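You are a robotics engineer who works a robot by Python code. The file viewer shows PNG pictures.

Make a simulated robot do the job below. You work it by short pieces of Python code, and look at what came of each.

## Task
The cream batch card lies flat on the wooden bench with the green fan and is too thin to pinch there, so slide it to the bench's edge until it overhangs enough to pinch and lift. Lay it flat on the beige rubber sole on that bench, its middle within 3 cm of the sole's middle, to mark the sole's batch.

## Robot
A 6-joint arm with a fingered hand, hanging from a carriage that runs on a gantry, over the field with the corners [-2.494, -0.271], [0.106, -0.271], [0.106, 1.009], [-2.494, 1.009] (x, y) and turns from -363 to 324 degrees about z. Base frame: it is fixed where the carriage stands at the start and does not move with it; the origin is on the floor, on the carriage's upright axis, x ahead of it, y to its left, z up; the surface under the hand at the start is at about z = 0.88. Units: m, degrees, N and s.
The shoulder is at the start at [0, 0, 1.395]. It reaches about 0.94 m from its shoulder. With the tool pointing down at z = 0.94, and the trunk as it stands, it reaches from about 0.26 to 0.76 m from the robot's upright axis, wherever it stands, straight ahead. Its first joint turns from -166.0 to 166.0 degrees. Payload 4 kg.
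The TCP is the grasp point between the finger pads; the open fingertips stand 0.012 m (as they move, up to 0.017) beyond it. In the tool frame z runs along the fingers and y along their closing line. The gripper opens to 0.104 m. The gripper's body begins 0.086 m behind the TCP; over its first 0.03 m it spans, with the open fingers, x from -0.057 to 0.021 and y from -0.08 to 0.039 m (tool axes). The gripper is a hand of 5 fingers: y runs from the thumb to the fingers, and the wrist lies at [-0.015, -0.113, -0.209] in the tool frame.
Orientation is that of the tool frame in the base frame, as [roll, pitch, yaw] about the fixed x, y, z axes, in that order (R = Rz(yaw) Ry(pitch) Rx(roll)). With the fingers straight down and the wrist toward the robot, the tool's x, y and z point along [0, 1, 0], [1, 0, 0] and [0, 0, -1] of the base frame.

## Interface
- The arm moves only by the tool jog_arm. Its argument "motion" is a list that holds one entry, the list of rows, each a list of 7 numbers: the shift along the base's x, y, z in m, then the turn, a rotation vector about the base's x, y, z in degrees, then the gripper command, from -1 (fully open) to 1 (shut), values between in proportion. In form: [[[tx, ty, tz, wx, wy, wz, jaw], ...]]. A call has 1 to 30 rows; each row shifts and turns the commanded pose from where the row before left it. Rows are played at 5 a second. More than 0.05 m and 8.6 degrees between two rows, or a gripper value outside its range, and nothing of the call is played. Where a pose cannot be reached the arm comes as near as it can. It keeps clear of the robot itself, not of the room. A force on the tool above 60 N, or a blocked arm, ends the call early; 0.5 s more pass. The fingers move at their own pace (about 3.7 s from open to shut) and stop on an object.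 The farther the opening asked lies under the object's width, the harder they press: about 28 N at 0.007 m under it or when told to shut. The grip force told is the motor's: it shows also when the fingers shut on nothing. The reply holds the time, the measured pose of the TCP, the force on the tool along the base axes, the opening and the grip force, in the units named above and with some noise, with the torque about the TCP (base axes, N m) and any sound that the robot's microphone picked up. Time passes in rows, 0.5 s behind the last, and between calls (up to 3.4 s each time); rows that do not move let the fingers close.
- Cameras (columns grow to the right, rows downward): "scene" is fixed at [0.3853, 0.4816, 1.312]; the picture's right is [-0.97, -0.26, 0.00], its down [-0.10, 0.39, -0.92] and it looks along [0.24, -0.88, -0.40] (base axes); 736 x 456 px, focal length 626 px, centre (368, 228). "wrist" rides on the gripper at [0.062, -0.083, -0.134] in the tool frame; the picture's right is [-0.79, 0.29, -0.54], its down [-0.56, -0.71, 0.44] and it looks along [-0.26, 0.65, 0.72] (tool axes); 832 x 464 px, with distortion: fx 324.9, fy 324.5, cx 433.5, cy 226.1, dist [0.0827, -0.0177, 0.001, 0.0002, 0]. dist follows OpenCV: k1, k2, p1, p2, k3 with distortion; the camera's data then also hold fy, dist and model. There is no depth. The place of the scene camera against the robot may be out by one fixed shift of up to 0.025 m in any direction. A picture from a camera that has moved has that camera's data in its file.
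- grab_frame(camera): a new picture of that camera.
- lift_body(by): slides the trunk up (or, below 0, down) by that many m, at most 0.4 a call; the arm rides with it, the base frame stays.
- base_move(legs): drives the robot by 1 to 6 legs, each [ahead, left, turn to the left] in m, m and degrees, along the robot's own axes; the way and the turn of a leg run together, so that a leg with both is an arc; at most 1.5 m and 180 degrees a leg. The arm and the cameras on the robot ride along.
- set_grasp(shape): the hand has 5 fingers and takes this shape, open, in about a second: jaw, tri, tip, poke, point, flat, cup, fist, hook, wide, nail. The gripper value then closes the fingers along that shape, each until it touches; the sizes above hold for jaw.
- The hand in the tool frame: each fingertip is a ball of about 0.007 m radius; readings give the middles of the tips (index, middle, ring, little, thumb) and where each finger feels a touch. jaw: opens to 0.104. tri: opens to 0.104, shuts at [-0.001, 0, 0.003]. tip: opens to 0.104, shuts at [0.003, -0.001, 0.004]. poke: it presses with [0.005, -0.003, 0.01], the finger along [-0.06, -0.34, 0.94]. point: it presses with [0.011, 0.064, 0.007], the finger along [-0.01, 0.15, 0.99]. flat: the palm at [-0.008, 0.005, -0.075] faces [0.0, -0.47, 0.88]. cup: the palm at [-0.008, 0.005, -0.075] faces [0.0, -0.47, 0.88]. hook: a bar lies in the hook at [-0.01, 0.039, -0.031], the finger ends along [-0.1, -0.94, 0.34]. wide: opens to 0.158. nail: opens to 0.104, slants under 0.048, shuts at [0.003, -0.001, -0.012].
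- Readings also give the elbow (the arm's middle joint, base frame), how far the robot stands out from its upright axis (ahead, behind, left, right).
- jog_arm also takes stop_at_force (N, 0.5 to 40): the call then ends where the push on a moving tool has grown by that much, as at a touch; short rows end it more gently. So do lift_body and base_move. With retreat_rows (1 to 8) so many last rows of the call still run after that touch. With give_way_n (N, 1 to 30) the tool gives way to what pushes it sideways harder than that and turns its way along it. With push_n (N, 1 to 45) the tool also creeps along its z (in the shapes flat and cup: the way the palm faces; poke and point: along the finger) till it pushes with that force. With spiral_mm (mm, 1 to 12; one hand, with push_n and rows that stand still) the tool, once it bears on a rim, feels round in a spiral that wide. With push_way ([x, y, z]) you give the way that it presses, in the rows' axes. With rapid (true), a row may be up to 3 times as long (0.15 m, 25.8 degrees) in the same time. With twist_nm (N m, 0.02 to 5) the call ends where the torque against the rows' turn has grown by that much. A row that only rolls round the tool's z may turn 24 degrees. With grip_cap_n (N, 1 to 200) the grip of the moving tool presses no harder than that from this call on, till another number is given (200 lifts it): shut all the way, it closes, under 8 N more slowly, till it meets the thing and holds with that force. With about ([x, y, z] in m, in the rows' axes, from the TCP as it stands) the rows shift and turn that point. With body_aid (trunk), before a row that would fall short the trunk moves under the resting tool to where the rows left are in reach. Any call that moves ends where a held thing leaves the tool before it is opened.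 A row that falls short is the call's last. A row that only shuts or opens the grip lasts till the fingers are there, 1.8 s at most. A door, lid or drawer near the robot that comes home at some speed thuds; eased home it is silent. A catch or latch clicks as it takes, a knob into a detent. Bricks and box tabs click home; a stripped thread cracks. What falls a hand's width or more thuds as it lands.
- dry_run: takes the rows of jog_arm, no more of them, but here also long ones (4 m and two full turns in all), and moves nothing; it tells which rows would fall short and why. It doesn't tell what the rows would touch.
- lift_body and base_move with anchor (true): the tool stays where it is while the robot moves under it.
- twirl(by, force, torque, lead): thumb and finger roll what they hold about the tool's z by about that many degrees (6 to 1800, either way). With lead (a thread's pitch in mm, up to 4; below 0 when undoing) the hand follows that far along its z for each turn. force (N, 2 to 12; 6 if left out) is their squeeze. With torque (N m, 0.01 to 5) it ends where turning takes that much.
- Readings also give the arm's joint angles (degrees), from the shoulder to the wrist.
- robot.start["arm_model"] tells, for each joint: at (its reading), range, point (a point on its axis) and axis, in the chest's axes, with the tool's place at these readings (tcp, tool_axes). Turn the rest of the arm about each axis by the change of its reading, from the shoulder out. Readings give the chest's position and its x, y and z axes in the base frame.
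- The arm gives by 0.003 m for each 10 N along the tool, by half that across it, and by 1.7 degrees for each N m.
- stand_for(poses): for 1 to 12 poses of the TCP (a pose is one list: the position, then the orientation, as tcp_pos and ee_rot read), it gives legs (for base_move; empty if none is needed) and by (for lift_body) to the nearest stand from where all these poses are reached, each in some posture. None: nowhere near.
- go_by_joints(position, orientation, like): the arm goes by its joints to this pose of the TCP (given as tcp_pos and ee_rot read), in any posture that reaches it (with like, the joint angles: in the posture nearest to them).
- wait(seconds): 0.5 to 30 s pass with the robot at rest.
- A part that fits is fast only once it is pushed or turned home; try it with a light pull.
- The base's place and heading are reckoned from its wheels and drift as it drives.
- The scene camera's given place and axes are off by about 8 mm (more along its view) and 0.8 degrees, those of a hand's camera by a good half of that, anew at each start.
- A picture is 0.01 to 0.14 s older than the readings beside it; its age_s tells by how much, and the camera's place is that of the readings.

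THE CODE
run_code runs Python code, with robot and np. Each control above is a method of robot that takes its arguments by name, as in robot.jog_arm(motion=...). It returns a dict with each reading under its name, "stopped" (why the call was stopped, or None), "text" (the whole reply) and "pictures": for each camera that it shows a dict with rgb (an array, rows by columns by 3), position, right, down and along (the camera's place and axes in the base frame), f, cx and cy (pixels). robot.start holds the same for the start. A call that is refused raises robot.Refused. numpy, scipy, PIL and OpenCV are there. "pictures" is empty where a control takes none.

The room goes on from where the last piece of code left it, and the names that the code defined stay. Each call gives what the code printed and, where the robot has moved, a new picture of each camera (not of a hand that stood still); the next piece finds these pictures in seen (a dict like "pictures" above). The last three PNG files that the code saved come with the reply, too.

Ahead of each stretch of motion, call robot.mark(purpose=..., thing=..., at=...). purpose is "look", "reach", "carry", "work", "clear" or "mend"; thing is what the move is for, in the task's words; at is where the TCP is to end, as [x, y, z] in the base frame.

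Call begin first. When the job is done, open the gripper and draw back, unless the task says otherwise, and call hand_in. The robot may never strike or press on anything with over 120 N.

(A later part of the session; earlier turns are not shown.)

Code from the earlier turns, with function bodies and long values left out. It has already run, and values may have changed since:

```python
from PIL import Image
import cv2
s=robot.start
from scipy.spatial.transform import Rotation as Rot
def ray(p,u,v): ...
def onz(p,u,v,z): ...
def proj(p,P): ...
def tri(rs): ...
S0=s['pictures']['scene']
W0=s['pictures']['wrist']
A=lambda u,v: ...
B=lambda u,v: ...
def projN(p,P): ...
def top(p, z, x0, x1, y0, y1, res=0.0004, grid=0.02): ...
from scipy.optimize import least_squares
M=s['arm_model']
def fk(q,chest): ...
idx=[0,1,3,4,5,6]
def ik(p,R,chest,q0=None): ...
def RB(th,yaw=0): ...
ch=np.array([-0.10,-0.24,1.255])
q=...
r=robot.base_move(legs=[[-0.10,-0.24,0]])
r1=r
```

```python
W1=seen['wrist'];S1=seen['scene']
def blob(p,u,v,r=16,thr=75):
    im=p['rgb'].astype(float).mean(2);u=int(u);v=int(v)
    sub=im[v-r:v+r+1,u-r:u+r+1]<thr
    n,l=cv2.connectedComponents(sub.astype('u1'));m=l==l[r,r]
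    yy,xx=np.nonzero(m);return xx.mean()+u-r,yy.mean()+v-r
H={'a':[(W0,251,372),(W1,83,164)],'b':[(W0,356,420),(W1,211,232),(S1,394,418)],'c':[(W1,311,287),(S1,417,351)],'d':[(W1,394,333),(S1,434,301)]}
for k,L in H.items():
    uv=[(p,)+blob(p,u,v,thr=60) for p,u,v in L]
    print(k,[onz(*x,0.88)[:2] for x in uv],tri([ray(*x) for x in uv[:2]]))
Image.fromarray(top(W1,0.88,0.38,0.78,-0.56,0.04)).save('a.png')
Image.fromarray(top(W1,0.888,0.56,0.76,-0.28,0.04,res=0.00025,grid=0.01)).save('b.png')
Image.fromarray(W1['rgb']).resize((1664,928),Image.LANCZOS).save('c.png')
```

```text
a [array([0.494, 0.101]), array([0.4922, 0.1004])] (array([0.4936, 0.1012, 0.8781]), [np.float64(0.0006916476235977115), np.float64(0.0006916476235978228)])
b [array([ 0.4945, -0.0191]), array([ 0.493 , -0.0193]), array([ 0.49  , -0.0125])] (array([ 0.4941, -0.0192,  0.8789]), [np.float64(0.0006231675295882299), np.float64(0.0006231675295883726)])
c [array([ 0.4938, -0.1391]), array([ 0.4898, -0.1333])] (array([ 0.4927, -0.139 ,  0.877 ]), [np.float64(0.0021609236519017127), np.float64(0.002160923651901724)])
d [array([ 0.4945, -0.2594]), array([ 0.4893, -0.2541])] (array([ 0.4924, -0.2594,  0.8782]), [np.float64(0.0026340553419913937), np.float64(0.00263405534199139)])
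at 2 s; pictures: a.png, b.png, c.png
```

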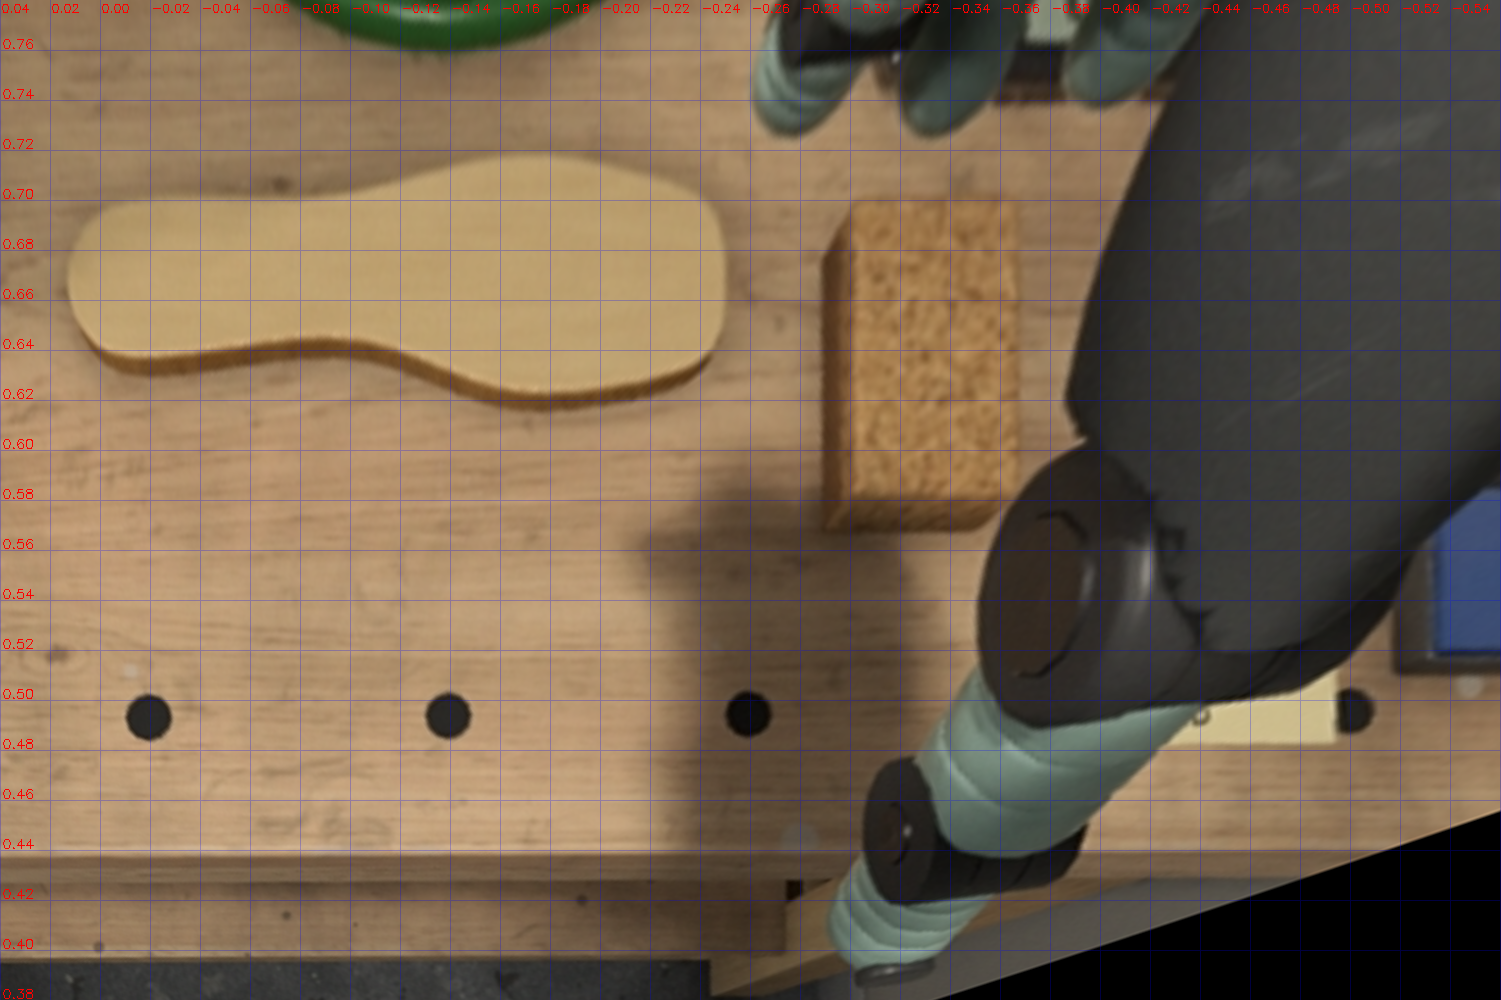

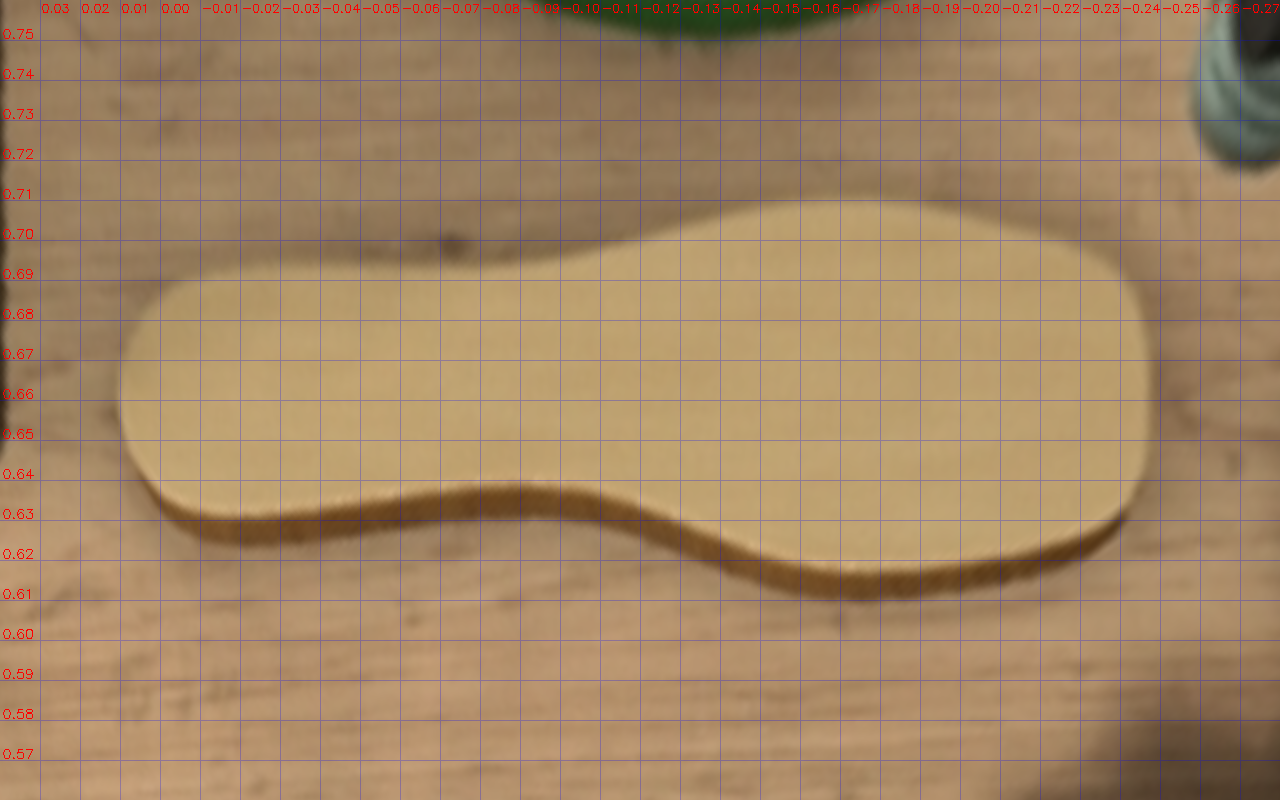

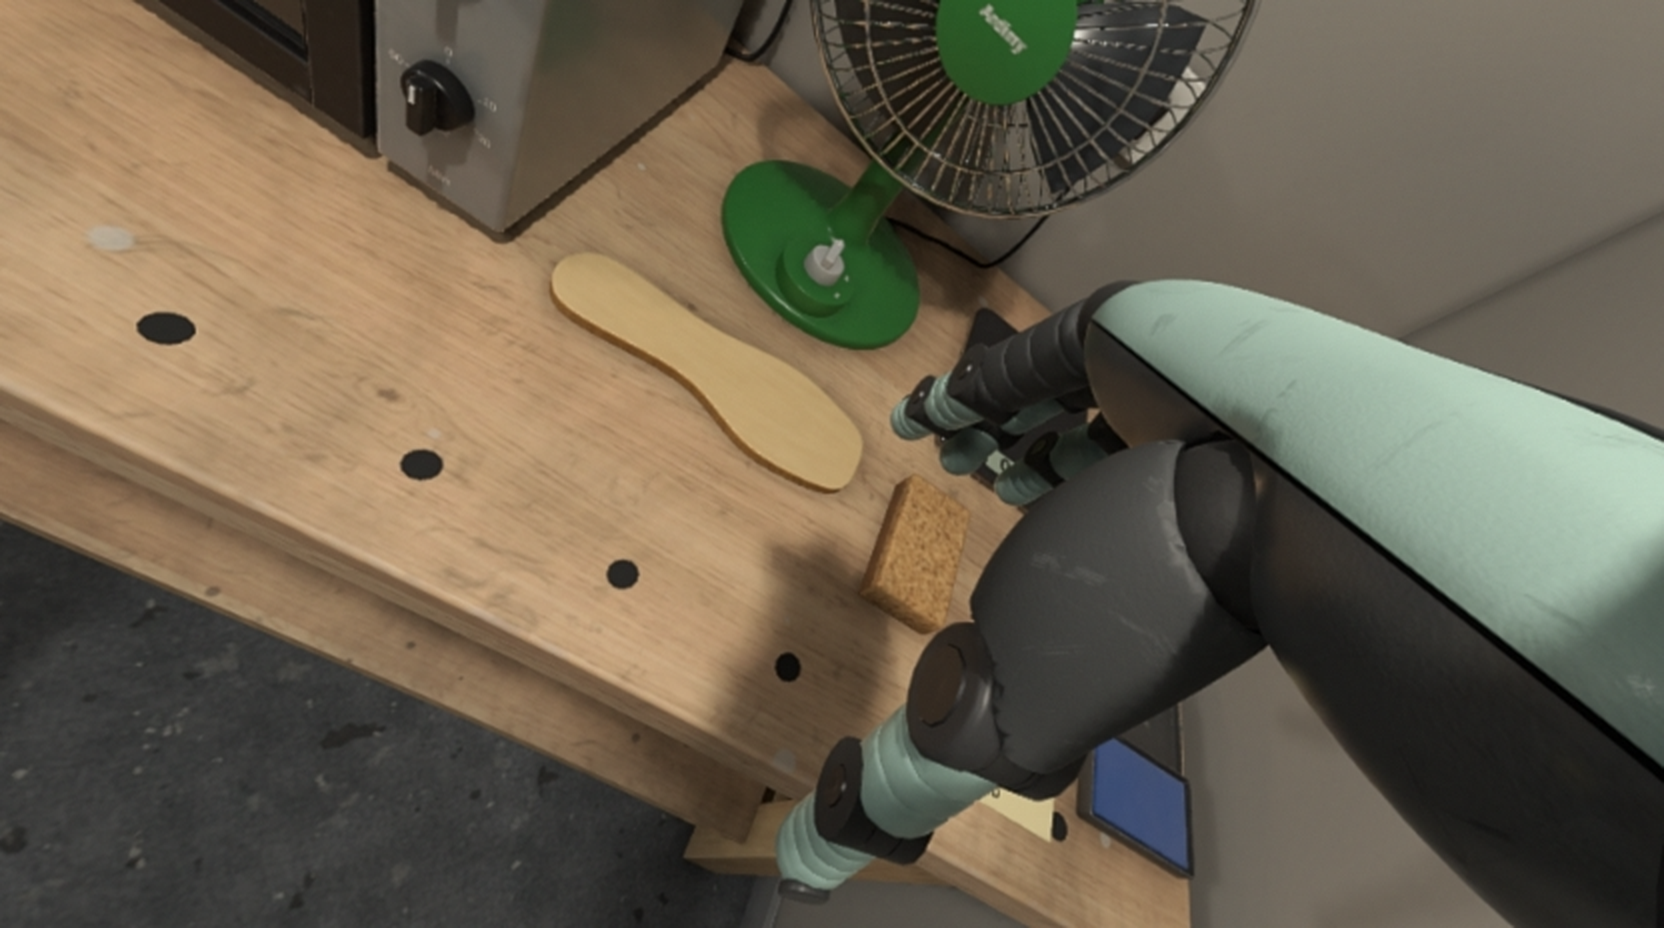

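```python
ch=np.array([-0.1012,-0.237,1.285])
qh,e=ik(np.array([.466,-.431,.905]),RB(65),ch,[35,20,0,100,-55,-50,25]);print(qh,e)
print(ik(np.array([.418,-.431,.879]),RB(10),ch,[44,4,0,79,-48,32,-6]))
q0=np.array(M['at'])
for t in np.linspace(0,1,11):
    p,R,P=fk(q0+(qh-q0)*t,ch)
    print(round(t,1),p,'idx',p+R@[0.011,.058,.004],'th',p+R@[0,-.058,.002],'lit',p+R@[-.055,.055,-.018],Rot.from_matrix(R).as_euler('xyz',degrees=True).round(0))
```

```text
[ 37.549   17.9837   0.     100.8117 -54.265  -48.4733  26.283 ] 7.939991261311746e-10
(array([ 45.3739,   6.7005,   0.    ,  68.2192, -52.5202,  36.949 , -13.3982]), np.float64(4.627541000767274e-11))
0.0 [ 0.4155 -0.1741  1.0314] idx [ 0.4735 -0.1631  1.0274] th [ 0.3575 -0.1741  1.0294] lit [ 0.4705 -0.2291  1.0494] [180.  -0.  90.]
0.1 [ 0.4386 -0.2106  1.0221] idx [ 0.4971 -0.2019  1.0213] th [ 0.3809 -0.2087  1.0166] lit [ 0.4903 -0.2668  1.0456] [176.   2.  88.]
0.2 [ 0.4574 -0.246   1.0123] idx [ 0.516  -0.2387  1.0145] th [ 0.4001 -0.2429  1.0035] lit [ 0.5062 -0.3025  1.0406] [173.   4.  86.]
0.3 [ 0.472  -0.2796  1.0017] idx [ 0.5306 -0.273   1.0067] th [ 0.4153 -0.276   0.9898] lit [ 0.5185 -0.3359  1.034 ] [170.   5.  85.]
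0.4 [ 0.4825 -0.3109  0.9901] idx [ 0.5408 -0.3044  0.9976] th [ 0.4264 -0.3073  0.9755] lit [ 0.5272 -0.3667  1.0256] [167.   6.  85.]
0.5 [ 0.489  -0.3394  0.9774] idx [ 0.547  -0.3325  0.9872] th [ 0.4336 -0.3362  0.9604] lit [ 0.5325 -0.3946  1.0153] [165.   7.  85.]
0.6 [ 0.4917 -0.3648  0.9636] idx [ 0.5491 -0.3572  0.9757] th [ 0.4369 -0.3623  0.9445] lit [ 0.5343 -0.4194  1.0033] [163.   7.  85.]
0.7 [ 0.4906 -0.3868  0.949 ] idx [ 0.5474 -0.3783  0.9632] th [ 0.4365 -0.3851  0.928 ] lit [ 0.5327 -0.441   0.9897] [161.   6.  86.]
0.8 [ 0.4858 -0.4052  0.934 ] idx [ 0.5419 -0.3958  0.9504] th [ 0.4324 -0.4043  0.9112] lit [ 0.5278 -0.4594  0.975 ] [159.   5.  87.]
0.9 [ 0.4775 -0.42    0.9191] idx [ 0.5328 -0.4096  0.9377] th [ 0.425  -0.4196  0.8946] lit [ 0.5196 -0.4744  0.9597] [157.   3.  88.]
1.0 [ 0.466 -0.431  0.905] idx [ 0.5203 -0.42    0.9259] th [ 0.4143 -0.431   0.8787] lit [ 0.5082 -0.486   0.9446] [155.   0.  90.]
at 2 s; pictures: none, as the robot has not moved
```

```python
def eul(R): return [float(x) for x in Rot.from_matrix(R).as_euler('xyz',degrees=True)]
robot.mark(purpose='reach',thing='cream batch card',at=[0.463,-0.431,0.90])
r=robot.lift_body(by=-0.11);print(r['tcp_pos'],r['stopped'],r['chest position'])
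W2=robot.grab_frame(camera='wrist')['pictures']['wrist'];S2=robot.grab_frame(camera='scene')['pictures']['scene'];r2=r
if r['stopped'] is None:
    r=robot.go_by_joints(position=[0.463,-0.431,0.90],orientation=eul(RB(65)),like=[float(x) for x in qh]);print(r['text'])
```

```text
[0.4164, -0.1746, 1.0313] None [-0.1011, -0.237, 1.2857]
time: 6.4
tcp_pos: [0.4632, -0.4306, 0.9]
ee_rot: [155.0, -0.1, 90.1]
contact_force: [-0.7, 0.1, -0.4]
moment: [0.01, 0.0, -0.01]
opening: 0.1038
grip_force: 0.0
shape: jaw
fingertips: [[0.0109, 0.0583, 0.0037], [-0.01, 0.0588, 0.0036], [-0.0314, 0.0589, -0.0005], [-0.0552, 0.0546, -0.018], [0.0003, -0.0584, 0.0019]]
joint angles: [38.0, 17.4, 0.0, 100.7, -54.4, -47.8, 25.9]
elbow: [0.0149, -0.3279, 0.939]
trunk travel left (down, up): [-0.236, 0.362]
robot x, y, heading: [-0.0967, -0.2347, -0.0]
stands out: [0.629, 0.099, 0.099, 0.294]
chest position: [-0.1011, -0.2369, 1.2858]
chest axes: [[1.0, 0.0, 0.0], [0.0, 1.0, 0.0], [0.0, 0.0, 1.0]]
at 6 s; pictures: scene, wrist
```

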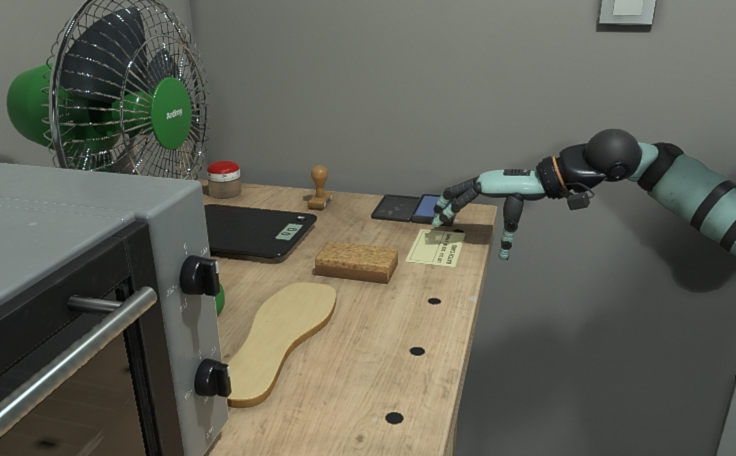

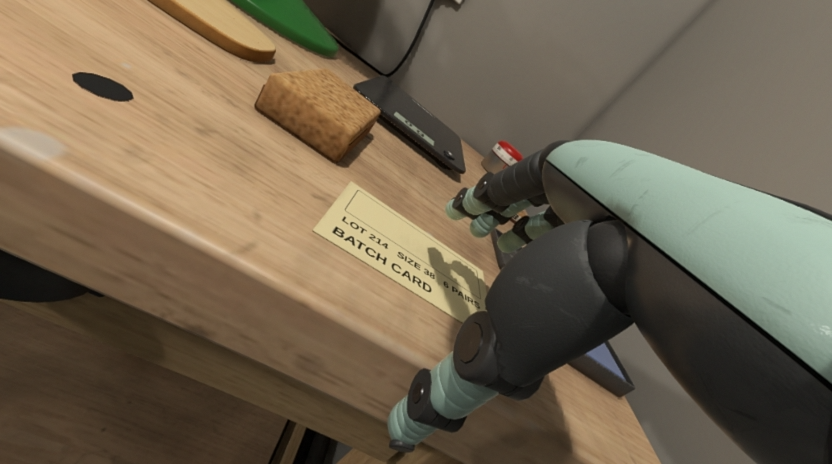

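```python
W3=seen['wrist'];S3=seen['scene'];r3=r
print(W3['position'])
Image.fromarray(top(W3,0.879,0.40,0.60,-0.54,-0.22,res=0.00025,grid=0.01)).save('a.png')
Image.fromarray(top(W2,0.879,0.40,0.60,-0.54,-0.22,res=0.00025,grid=0.01)).save('b.png')
def tips(r):
    R=Rot.from_euler('xyz',r['ee_rot'],degrees=True).as_matrix()
    return np.array(r['tcp_pos'])+np.array(r['fingertips'])@R.T
def crop(p,u0,v0,u1,v1,k,marks=()):
    im=np.array(Image.fromarray(p['rgb'][v0:v1,u0:u1]).resize(((u1-u0)*k,(v1-v0)*k),Image.BICUBIC))
    for P in marks:
        u,v=proj(p,P);cv2.circle(im,(int(round((u-u0+.5)*k)),int(round((v-v0+.5)*k))),3,(255,0,0),-1)
    return Image.fromarray(im)
print(tips(r))
crop(S3,390,160,560,290,8,tips(r)).save('c.png')
print(onz(W3,313,231,.879),onz(W3,351,181.5,.879),onz(W3,103,87,.879))
```

```text
[ 0.3304 -0.3706  0.9866]
[[ 0.5176 -0.4196  0.9213]
 [ 0.518  -0.4405  0.9216]
 [ 0.5164 -0.462   0.9253]
 [ 0.5052 -0.4858  0.9393]
 [ 0.4111 -0.4303  0.8736]]
[ 0.4837 -0.3655  0.879 ] [ 0.5633 -0.3651  0.879 ] [ 0.4956 -0.2555  0.879 ]
at 6 s; pictures: a.png, b.png, c.png
```

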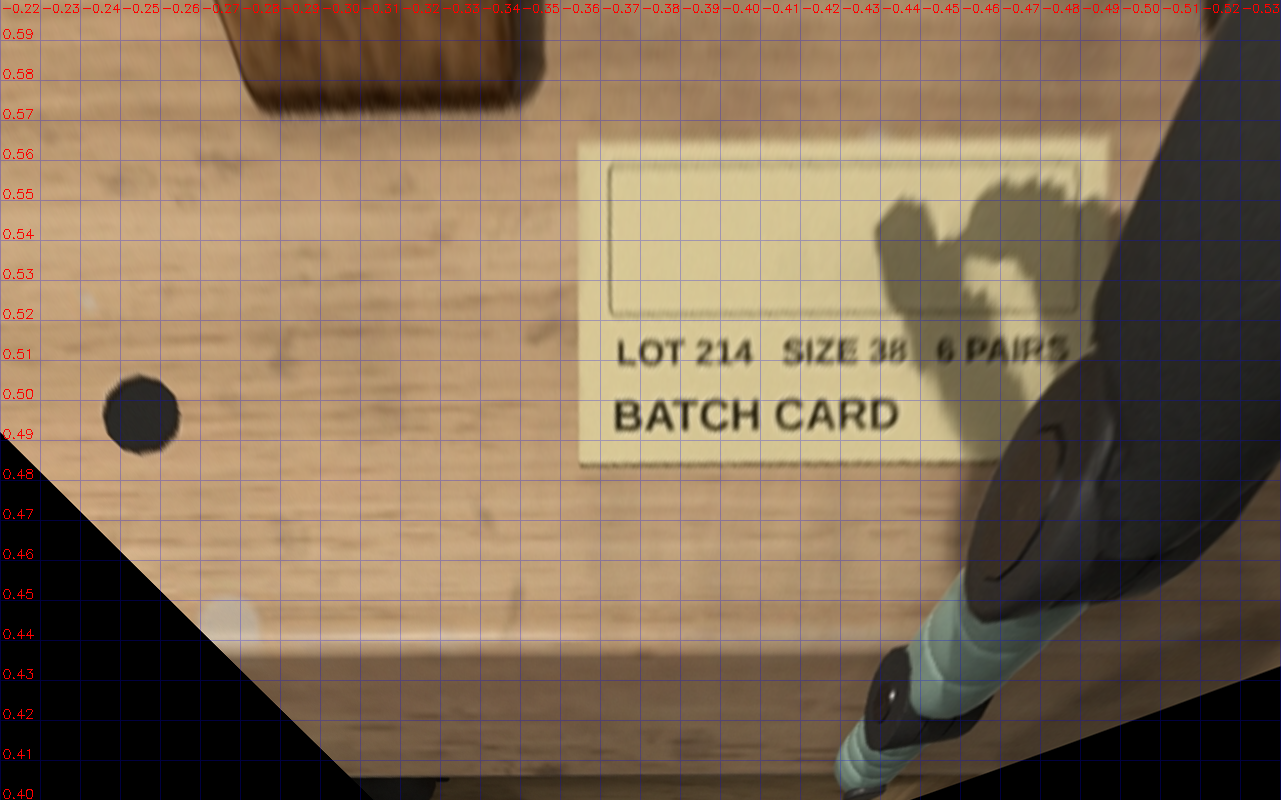

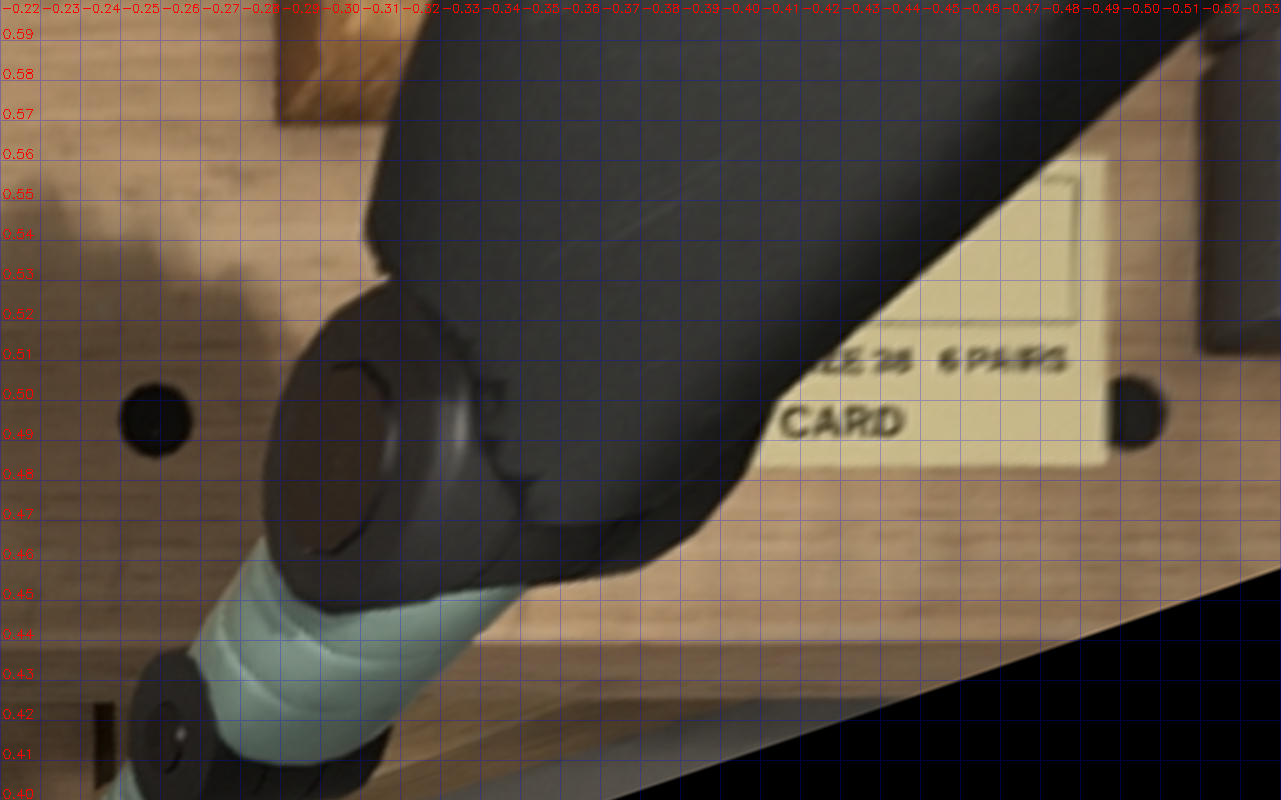

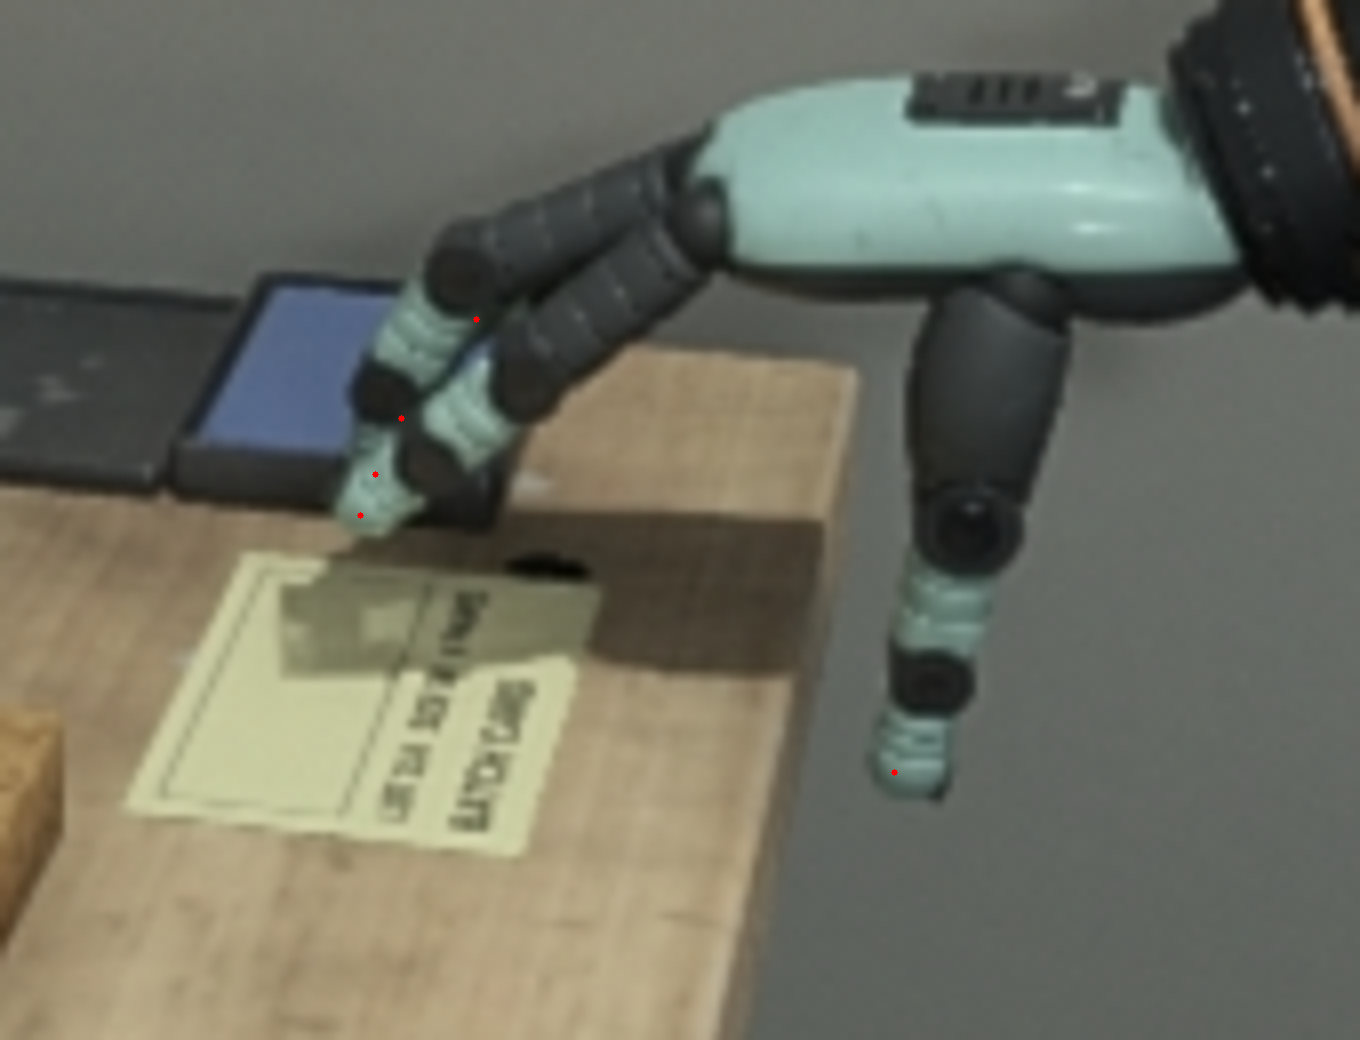

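```python
def pose(r): return np.array(r['tcp_pos']),Rot.from_euler('xyz',r['ee_rot'],degrees=True).as_matrix()
def show(r):
    print('\n'.join(l for l in r['text'].split('\n') if not l.startswith(('chest','stands','trunk','robot x','elbow','shape'))))
robot.mark(purpose='reach',thing='cream batch card',at=[0.469,-0.431,0.865])
rows=[[0.0015,0,-0.005,0,0,0,-1]]*4+[[0,0,-0.004,0,0,0,-1]]*2+[[0,0,-0.0015,0,0,0,-1]]*9
r=robot.jog_arm(motion=[rows],stop_at_force=2.5);show(r);print(tips(r))
```

```text
time: 9.6
tcp_pos: [0.4699, -0.4313, 0.8652]
ee_rot: [154.9, -0.2, 90.0]
contact_force: [0.5, 1.2, 0.4]
moment: [-0.01, -0.06, 0.03]
opening: 0.1032
grip_force: 0.0
fingertips: [[0.0109, 0.0587, 0.0028], [-0.0096, 0.0592, 0.0023], [-0.0314, 0.0589, -0.0005], [-0.0552, 0.0546, -0.018], [0.0003, -0.0584, 0.0019]]
touch: [[0.0107, 0.0565, 0.009], [-0.01, 0.0569, 0.0094], -, -, -]
joint angles: [36.7, 15.5, 0.0, 95.7, -47.3, -43.7, 17.6]
joints allow a turn about the tool's z of: [80.0, -40.0]
stopped in row 13: the force on the tool changed by as much as was asked; the commanded pose now lies on the row's line, as far along as the tool got
[[ 0.5242 -0.4205  0.8876]
 [ 0.5245 -0.441   0.8882]
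 [ 0.523  -0.4628  0.8905]
 [ 0.5117 -0.4866  0.9045]
 [ 0.4178 -0.4309  0.8387]]
at 10 s; pictures: scene, wrist
```

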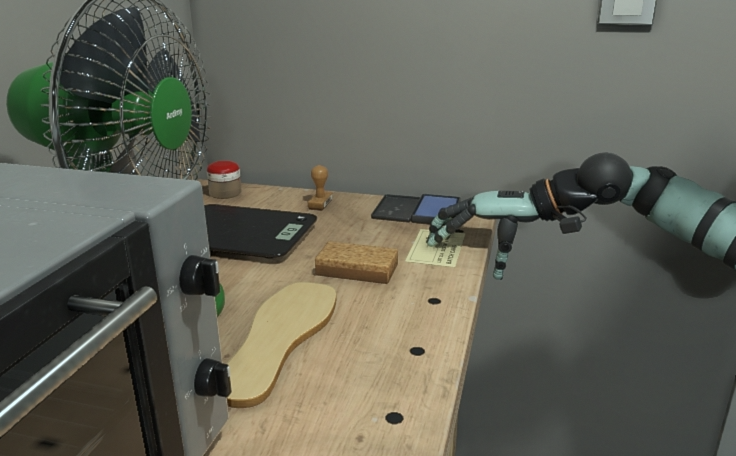

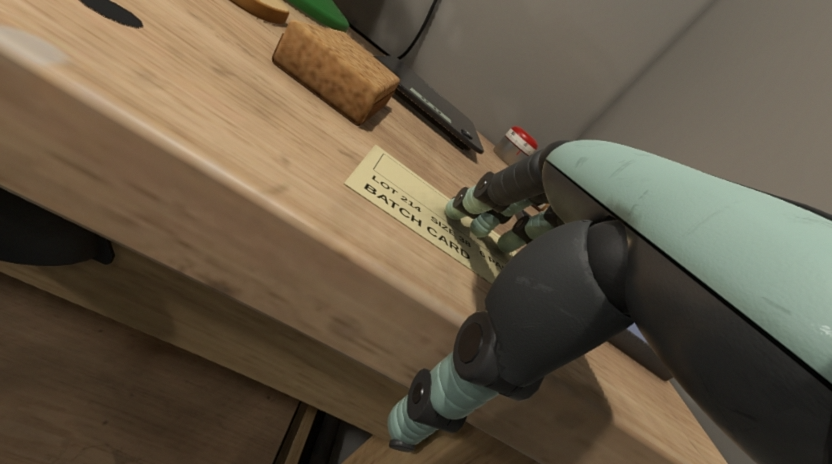

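```python
W4=seen['wrist'];S4=seen['scene'];r4=r
robot.mark(purpose='work',thing='cream batch card',at=[0.398,-0.431,0.864])
st=np.array([0,0.001,0.003]+[0.005]*12+[0.004,0.003,0.001]);print(st.sum())
rows=[[-float(d),0,0,0,0,0,-1] for d in st]
r=robot.jog_arm(motion=[rows],push_n=3,push_way=[0,0,-1]);show(r);print(tips(r))
```

```text
0.07200000000000001
time: 13.6
tcp_pos: [0.3971, -0.4297, 0.8681]
ee_rot: [154.7, -0.1, 90.1]
contact_force: [1.2, 0.5, 3.2]
moment: [0.03, -0.18, -0.01]
opening: 0.1012
grip_force: 0.1
fingertips: [[0.0101, 0.0518, 0.0052], [-0.0098, 0.0597, 0.0037], [-0.0314, 0.0589, -0.0005], [-0.0552, 0.0546, -0.018], [0.0002, -0.0606, 0.0023]]
touch: [[0.0098, 0.05, 0.0088], -, -, -, -]
joint angles: [44.9, 8.1, 0.0, 107.5, -59.7, -43.5, 24.9]
joints allow a turn about the tool's z of: [30.0, -20.0]
[[ 0.4461 -0.4195  0.8856]
 [ 0.4527 -0.4394  0.8903]
 [ 0.4502 -0.4611  0.8937]
 [ 0.4389 -0.4849  0.9076]
 [ 0.3433 -0.4295  0.8401]]
at 14 s; pictures: scene, wrist
```

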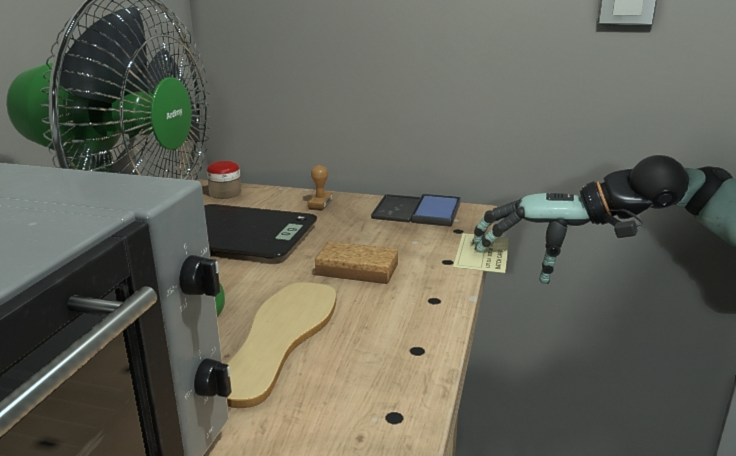

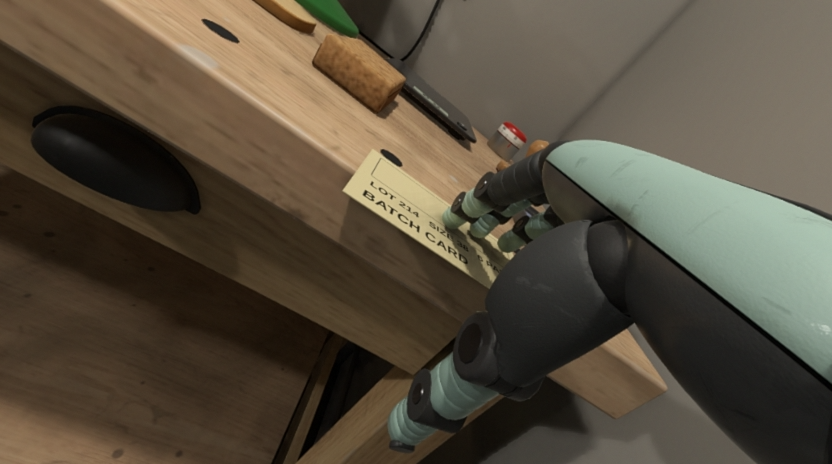

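```python
W5=seen['wrist'];S5=seen['scene'];r5=r
Image.fromarray(top(W5,0.880,0.38,0.53,-0.54,-0.30,res=0.0002,grid=0.01)).save('a.png')
Image.fromarray(top(S5,0.880,0.38,0.53,-0.54,-0.30,res=0.0002,grid=0.01)).save('b.png')
crop(S5,420,180,590,300,8,tips(r)).save('c.png')
```

```text
at 14 s; pictures: a.png, b.png, c.png
```

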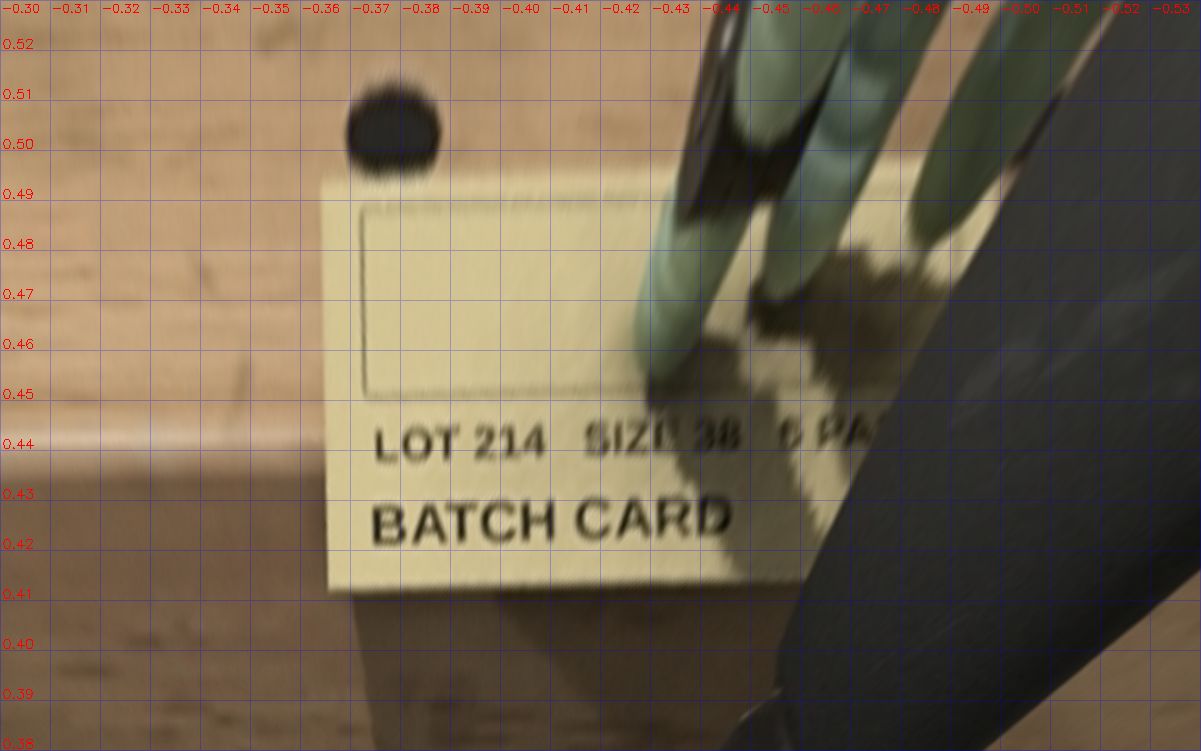

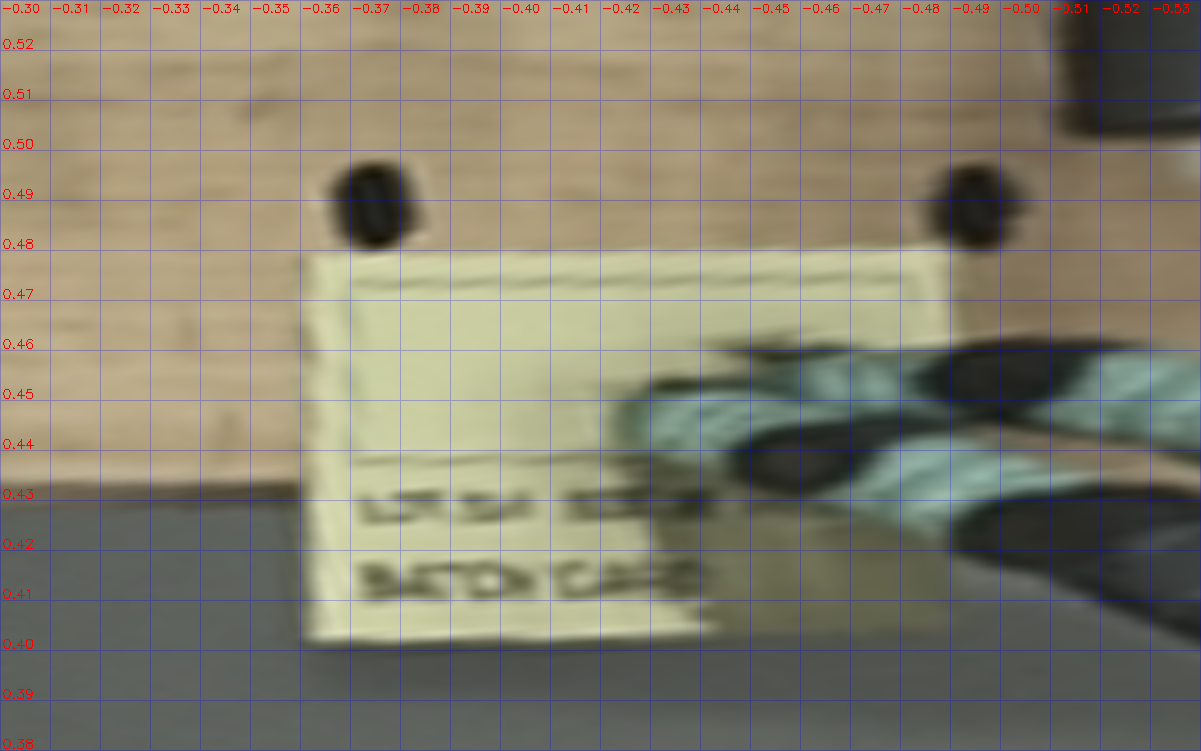

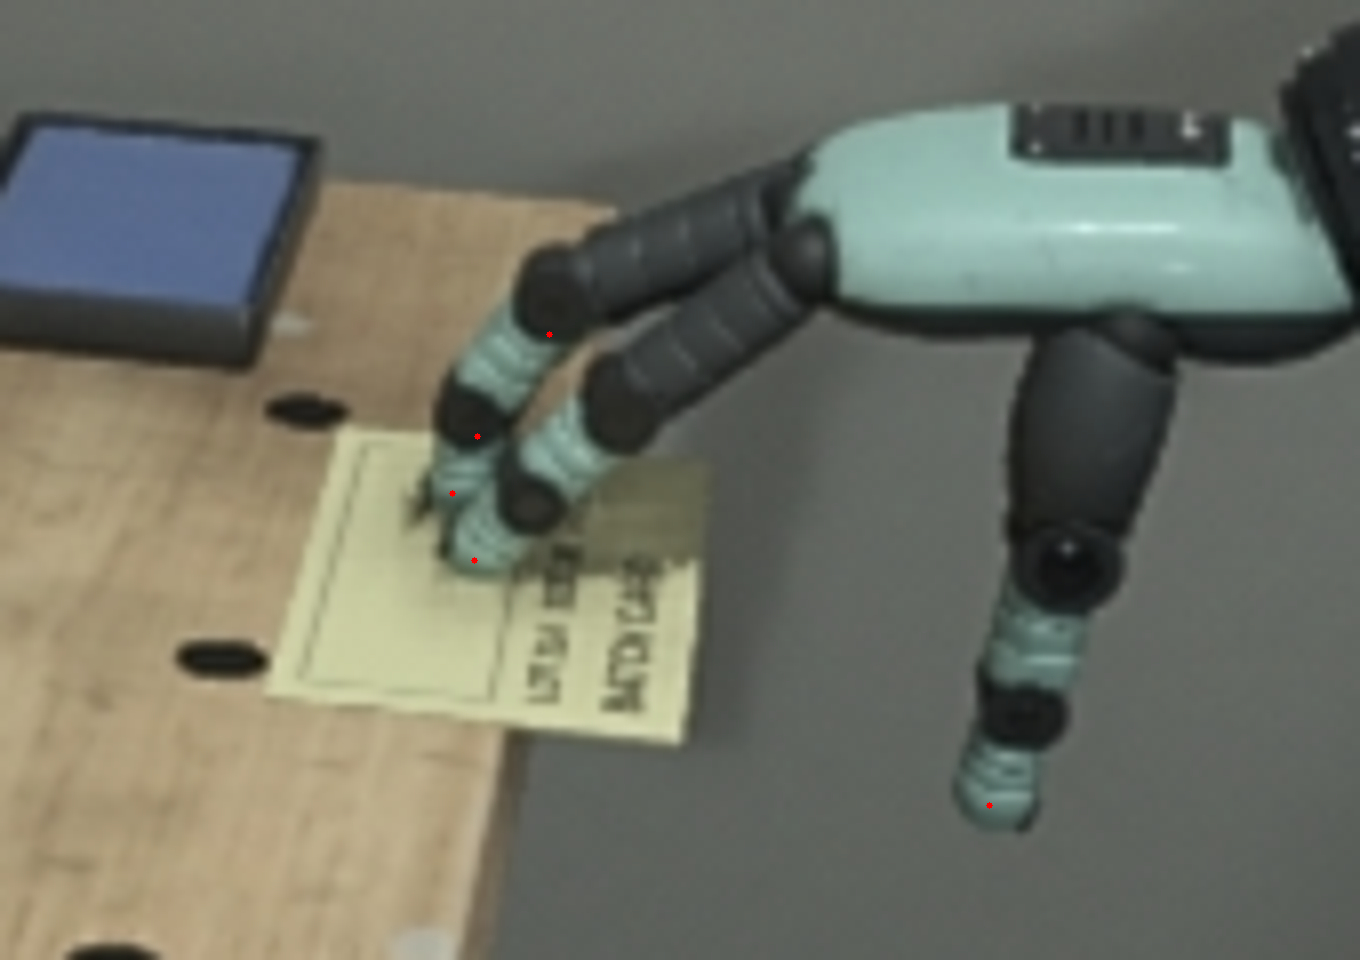

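```python
crop(W3,420,170,540,270,10,tips(r3)).save('a.png')
crop(W3,360,370,480,464,10,tips(r3)).save('b.png')
im=Image.new('RGB',(1600,1000))
im.paste(crop(S0,240,170,290,220,10,tips(s)),(0,0));im.paste(crop(S0,395,180,445,230,10,tips(s)),(500,0))
im.paste(crop(S1,420,100,470,150,10,tips(r1)),(0,500));im.paste(crop(S1,535,100,585,150,10,tips(r1)),(500,500))
im.save('c.png')
```

```text
at 14 s; pictures: a.png, b.png, c.png
```

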